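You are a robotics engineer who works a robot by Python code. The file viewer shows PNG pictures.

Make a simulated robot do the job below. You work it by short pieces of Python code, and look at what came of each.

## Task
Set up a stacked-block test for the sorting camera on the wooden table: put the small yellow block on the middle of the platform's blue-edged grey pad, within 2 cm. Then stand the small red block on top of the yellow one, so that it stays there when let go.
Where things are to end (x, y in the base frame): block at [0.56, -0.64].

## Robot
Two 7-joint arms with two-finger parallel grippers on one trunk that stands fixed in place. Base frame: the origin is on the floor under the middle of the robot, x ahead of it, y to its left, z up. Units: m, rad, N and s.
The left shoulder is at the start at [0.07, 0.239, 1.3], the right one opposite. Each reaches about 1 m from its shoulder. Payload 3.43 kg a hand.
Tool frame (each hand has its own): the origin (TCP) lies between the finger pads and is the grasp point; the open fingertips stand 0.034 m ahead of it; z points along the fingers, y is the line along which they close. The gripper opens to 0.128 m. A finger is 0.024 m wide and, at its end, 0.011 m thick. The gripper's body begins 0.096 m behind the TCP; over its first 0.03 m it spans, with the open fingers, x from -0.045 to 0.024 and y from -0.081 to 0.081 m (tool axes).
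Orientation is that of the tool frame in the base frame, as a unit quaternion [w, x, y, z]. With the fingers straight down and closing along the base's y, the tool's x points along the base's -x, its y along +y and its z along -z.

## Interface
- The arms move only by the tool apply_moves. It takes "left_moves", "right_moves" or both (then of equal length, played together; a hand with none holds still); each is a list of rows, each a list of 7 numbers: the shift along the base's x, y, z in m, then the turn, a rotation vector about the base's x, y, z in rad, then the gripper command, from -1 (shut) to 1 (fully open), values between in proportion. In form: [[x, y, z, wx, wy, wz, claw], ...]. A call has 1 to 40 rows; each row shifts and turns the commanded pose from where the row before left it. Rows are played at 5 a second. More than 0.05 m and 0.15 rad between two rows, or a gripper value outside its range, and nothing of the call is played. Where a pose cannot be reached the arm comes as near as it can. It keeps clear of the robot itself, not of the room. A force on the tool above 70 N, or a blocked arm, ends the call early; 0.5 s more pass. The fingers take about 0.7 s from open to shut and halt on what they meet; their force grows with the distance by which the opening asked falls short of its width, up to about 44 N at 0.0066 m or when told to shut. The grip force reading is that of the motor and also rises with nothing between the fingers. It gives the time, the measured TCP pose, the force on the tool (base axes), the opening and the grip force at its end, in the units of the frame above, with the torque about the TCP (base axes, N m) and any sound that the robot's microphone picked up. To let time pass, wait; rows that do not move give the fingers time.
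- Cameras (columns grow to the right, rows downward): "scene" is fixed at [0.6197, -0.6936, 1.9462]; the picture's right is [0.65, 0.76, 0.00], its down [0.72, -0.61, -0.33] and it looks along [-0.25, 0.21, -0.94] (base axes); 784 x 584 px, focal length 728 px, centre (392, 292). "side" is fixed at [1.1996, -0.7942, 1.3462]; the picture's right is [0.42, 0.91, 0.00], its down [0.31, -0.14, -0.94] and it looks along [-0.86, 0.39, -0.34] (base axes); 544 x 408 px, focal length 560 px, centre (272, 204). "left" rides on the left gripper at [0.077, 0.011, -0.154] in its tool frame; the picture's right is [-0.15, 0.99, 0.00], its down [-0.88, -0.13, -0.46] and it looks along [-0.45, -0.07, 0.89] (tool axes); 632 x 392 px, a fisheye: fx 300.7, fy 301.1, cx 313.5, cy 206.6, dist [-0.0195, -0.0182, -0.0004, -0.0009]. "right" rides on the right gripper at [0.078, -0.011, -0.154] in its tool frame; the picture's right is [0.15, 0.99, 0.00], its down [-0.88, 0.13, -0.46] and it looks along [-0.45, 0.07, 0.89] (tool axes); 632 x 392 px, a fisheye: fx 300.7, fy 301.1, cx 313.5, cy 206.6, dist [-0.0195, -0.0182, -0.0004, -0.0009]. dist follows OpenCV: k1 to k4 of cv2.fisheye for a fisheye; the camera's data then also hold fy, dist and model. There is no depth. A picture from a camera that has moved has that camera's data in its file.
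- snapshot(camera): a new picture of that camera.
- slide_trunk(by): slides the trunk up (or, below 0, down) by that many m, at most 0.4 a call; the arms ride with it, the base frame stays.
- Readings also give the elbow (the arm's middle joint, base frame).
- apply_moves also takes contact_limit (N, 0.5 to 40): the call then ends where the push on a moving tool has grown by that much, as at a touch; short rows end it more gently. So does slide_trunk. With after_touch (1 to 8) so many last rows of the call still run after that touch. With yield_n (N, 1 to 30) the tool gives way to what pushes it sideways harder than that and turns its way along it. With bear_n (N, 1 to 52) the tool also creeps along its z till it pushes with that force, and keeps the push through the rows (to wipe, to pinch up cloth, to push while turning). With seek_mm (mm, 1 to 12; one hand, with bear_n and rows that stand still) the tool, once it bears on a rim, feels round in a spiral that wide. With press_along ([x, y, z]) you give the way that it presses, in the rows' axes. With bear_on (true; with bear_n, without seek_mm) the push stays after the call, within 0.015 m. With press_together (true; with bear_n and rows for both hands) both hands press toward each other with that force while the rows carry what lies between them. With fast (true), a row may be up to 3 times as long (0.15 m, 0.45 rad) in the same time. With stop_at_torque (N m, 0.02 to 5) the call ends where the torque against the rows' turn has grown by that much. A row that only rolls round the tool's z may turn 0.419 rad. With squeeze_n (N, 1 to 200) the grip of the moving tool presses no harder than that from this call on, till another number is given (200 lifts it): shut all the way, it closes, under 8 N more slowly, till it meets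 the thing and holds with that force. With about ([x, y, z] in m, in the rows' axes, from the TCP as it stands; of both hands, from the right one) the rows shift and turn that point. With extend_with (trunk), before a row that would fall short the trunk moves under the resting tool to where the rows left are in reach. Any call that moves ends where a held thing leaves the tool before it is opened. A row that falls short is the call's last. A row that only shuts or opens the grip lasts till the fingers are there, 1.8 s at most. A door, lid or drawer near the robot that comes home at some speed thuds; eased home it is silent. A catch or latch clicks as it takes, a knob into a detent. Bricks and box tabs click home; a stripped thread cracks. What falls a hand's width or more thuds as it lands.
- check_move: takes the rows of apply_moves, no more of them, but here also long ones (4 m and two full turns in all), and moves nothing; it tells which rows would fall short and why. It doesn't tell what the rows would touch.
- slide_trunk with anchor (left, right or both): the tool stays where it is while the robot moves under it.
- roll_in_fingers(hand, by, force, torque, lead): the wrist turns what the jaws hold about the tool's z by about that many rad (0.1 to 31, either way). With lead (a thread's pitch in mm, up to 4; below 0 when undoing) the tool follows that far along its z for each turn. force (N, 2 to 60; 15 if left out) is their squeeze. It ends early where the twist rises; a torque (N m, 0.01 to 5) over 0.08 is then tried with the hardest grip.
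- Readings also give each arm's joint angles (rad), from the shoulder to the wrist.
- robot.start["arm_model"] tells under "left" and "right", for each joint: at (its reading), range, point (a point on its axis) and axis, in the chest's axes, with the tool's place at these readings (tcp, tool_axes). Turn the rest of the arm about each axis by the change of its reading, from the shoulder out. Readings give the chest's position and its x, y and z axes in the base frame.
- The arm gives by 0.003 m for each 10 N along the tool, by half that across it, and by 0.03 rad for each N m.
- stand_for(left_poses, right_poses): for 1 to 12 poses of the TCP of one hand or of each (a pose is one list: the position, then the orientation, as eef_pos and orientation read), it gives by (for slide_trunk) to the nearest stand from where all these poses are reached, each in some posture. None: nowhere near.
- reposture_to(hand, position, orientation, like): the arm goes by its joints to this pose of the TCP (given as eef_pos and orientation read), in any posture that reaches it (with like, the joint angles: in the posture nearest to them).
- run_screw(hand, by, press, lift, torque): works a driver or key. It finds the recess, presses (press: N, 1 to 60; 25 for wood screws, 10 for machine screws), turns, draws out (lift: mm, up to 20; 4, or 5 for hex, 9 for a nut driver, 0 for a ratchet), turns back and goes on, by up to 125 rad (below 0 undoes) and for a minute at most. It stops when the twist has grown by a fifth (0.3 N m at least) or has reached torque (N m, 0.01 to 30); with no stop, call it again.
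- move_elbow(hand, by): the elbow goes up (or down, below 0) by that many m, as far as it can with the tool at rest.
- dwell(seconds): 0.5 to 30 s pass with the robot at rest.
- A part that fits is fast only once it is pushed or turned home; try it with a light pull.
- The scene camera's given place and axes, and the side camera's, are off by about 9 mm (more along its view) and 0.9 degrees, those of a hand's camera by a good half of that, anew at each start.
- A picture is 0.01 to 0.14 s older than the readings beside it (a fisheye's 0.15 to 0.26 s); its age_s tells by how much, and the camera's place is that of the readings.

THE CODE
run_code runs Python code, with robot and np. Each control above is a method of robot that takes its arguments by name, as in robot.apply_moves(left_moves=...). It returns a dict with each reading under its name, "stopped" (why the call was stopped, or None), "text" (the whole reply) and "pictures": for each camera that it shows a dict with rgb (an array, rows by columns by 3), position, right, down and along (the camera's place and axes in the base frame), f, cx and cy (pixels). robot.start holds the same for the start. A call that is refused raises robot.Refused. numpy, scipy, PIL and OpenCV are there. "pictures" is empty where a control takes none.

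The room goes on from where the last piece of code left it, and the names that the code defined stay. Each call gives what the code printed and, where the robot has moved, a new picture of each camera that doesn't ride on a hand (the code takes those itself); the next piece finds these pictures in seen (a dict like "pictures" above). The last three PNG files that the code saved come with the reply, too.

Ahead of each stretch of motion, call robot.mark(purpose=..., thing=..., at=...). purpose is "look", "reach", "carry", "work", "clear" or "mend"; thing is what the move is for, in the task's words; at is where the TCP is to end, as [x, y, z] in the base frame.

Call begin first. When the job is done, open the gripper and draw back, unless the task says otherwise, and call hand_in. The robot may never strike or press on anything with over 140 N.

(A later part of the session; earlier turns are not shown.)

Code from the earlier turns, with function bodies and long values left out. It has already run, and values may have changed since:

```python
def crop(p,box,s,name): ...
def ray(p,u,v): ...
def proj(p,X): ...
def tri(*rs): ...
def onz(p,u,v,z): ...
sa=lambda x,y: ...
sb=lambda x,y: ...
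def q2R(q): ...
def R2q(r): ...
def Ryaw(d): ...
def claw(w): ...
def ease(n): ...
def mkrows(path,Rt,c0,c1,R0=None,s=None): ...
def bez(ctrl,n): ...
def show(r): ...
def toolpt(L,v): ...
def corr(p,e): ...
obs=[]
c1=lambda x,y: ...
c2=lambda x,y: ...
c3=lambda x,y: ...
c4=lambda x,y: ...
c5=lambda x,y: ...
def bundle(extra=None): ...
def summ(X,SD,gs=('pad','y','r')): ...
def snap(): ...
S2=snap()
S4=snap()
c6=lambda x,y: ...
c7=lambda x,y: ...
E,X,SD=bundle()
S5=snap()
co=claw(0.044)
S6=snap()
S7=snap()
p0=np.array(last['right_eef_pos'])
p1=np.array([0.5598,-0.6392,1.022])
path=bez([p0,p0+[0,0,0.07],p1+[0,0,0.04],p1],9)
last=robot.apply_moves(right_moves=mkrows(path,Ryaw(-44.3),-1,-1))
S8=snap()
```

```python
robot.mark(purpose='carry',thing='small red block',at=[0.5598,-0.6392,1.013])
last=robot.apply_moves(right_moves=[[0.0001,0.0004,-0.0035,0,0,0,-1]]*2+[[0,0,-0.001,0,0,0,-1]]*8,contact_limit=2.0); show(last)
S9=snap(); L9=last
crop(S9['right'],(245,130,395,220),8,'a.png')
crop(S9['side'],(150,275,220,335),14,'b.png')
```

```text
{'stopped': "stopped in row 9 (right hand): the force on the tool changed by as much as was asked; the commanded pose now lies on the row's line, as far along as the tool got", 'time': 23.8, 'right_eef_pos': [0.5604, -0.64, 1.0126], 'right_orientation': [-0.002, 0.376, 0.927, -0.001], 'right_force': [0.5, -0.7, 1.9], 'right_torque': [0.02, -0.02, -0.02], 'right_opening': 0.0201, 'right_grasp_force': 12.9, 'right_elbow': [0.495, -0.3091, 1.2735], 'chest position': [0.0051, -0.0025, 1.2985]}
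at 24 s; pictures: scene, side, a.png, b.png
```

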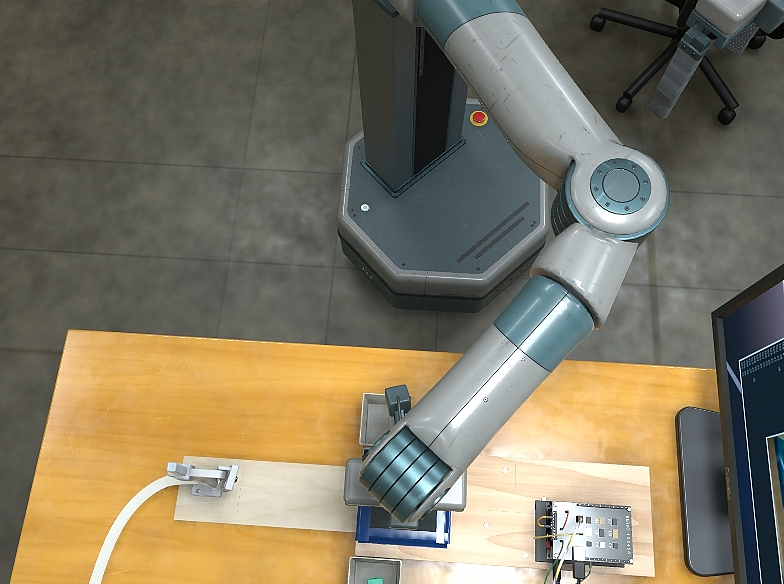

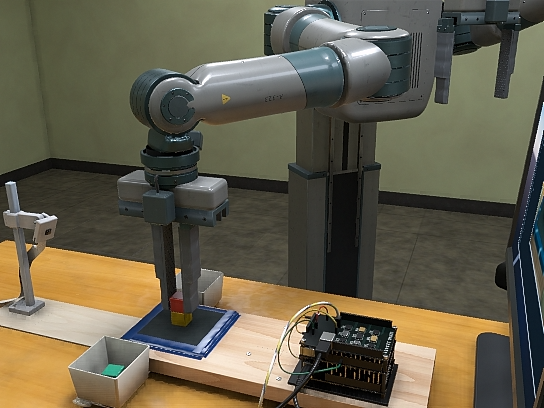

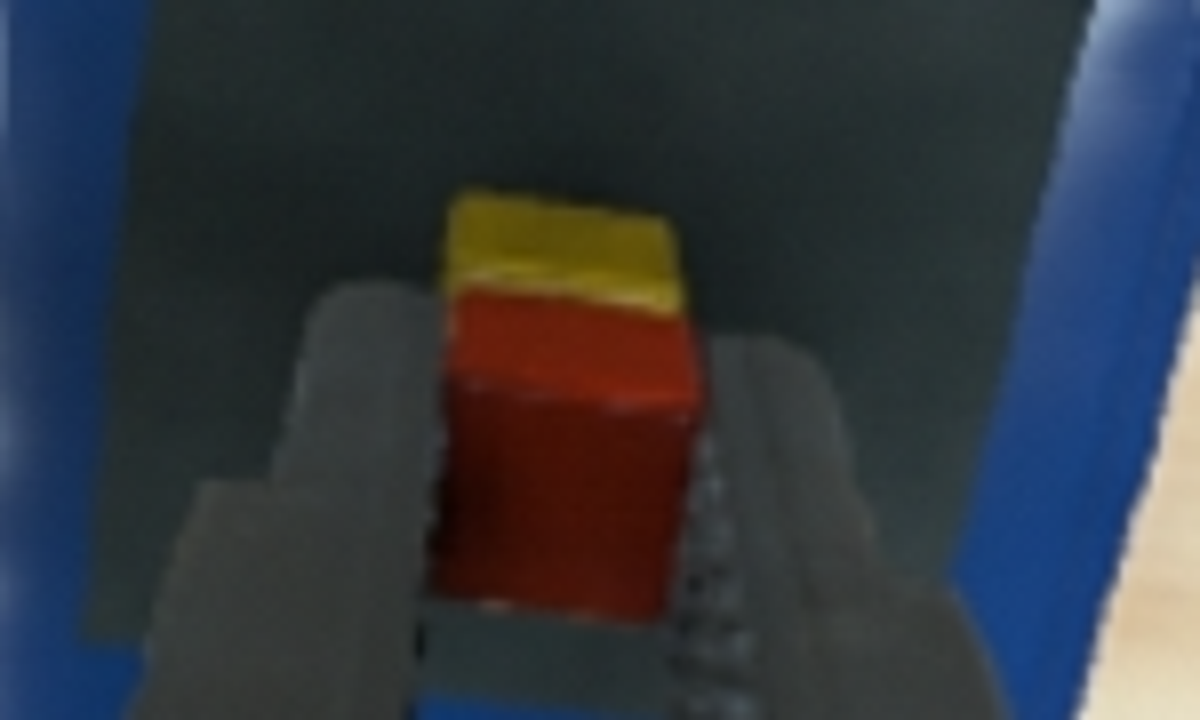

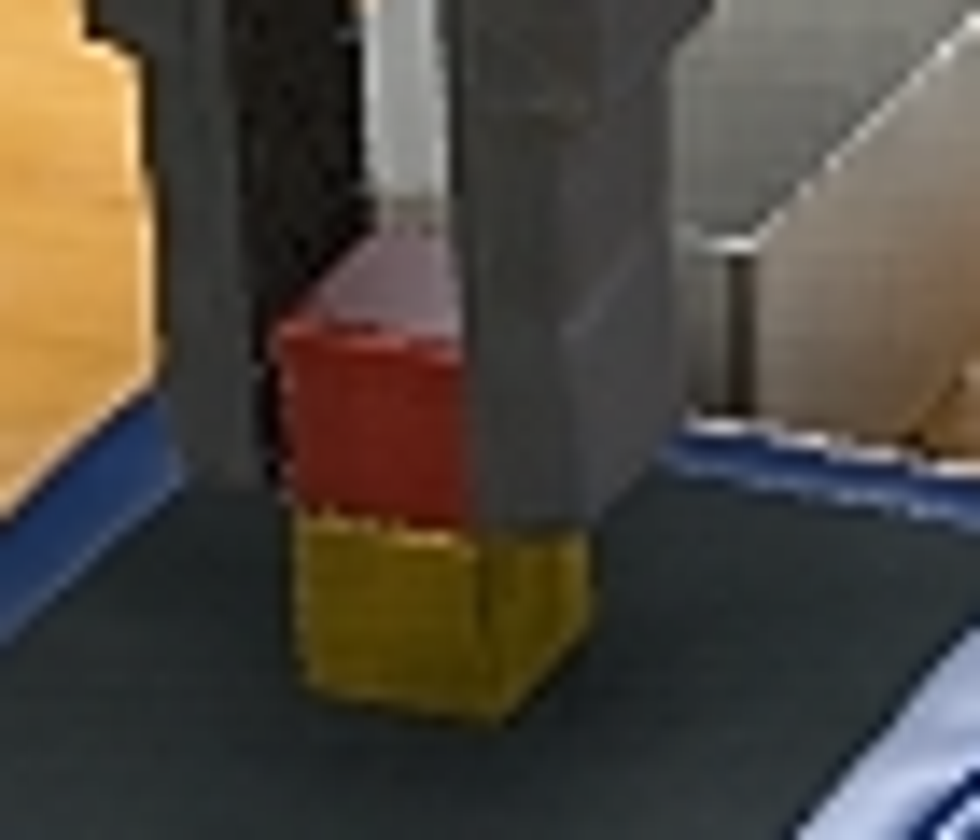

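```python
p0=np.array(last['right_eef_pos']); p1=np.array([0.50,-0.575,1.16]); co=claw(0.046)
path=bez([p0,p0+[0,0,0.09],p0+[0,0,0.12],p1],10)
rows=[[0,0,0,0,0,0,co]]+mkrows(path,None,co,1.0)
robot.mark(purpose='clear',thing='small red block',at=p1.tolist())
last=robot.apply_moves(right_moves=rows); show(last)
S10=snap()
crop(S10['scene'],(340,430,470,560),7,'a.png')
crop(S10['side'],(110,270,250,370),8,'b.png')
sc=corr(S10['scene'],E['scene']); sd_=corr(S10['side'],E['side'])
print((proj(sc,[0.56,-0.64,0.993])-[340,430])*7,(proj(sd_,[0.56,-0.64,0.993])-[110,270])*8)
```

```text
{'stopped': None, 'time': 26.7, 'right_eef_pos': [0.4995, -0.5745, 1.1604], 'right_orientation': [-0.002, 0.376, 0.927, 0.003], 'right_force': [-0.2, 0.2, 0.9], 'right_torque': [-0.02, 0.01, -0.01], 'right_opening': 0.1265, 'right_grasp_force': 0.0, 'right_elbow': [0.4947, -0.2402, 1.3636], 'chest position': [0.0051, -0.0022, 1.2985]}
[450.3188 448.7361] [559.2696 205.0291]
at 27 s; pictures: scene, side, a.png, b.png
```

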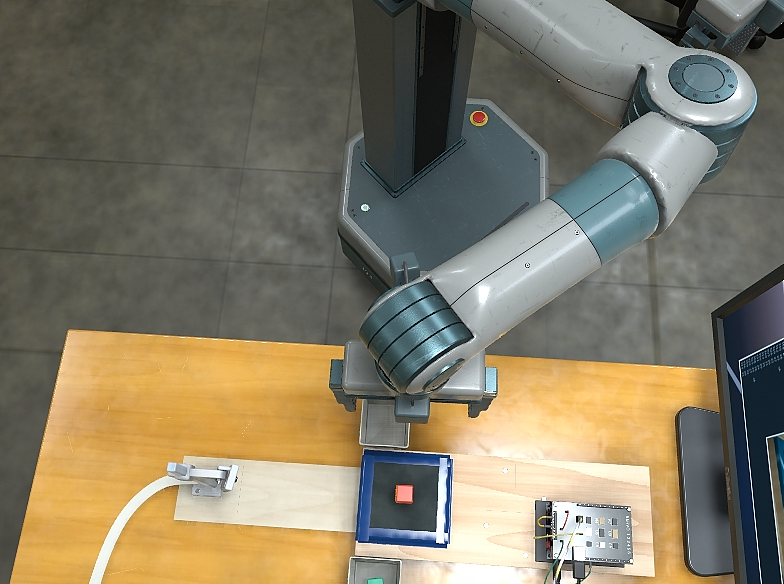

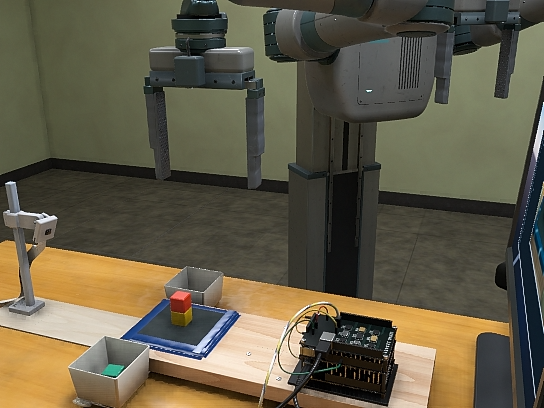

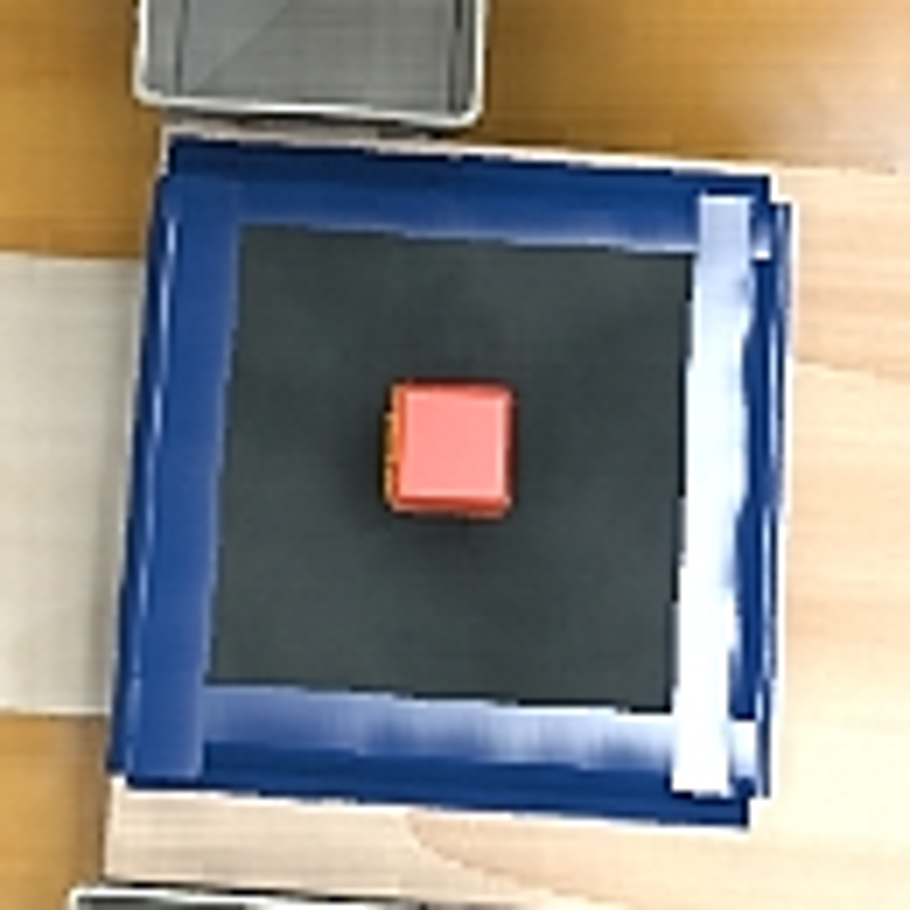

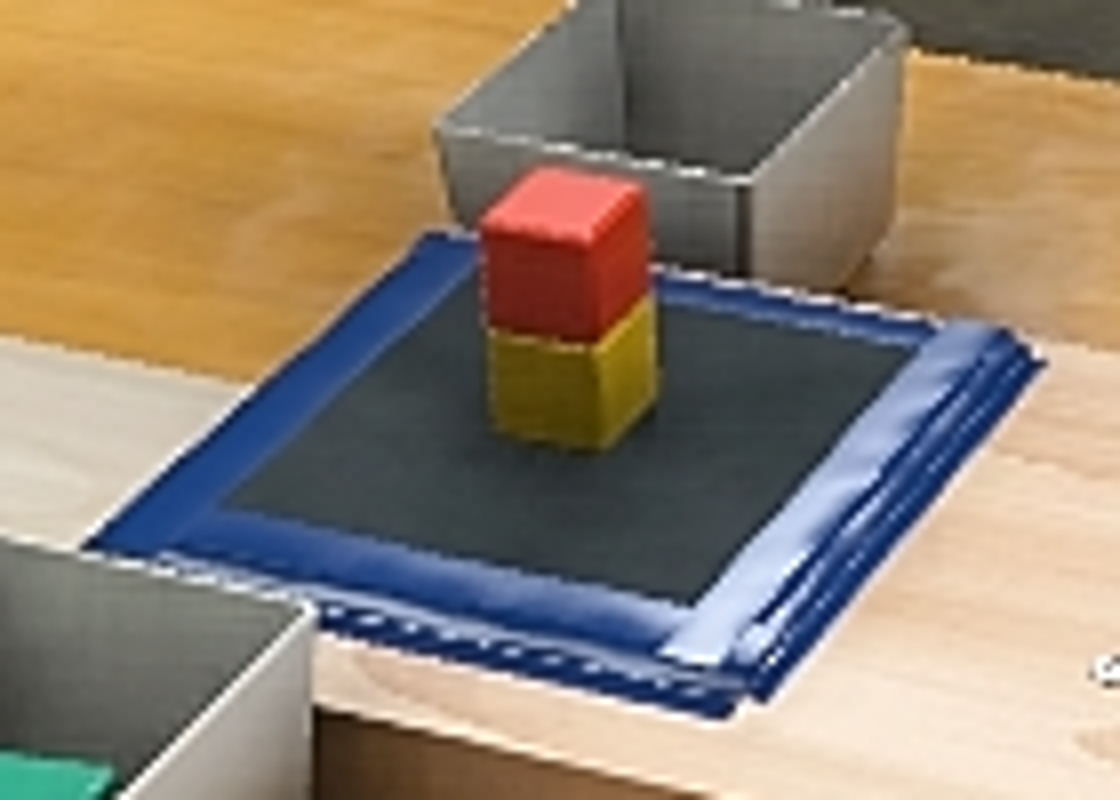

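Request:
hand_in()

```text
Handed in.
```

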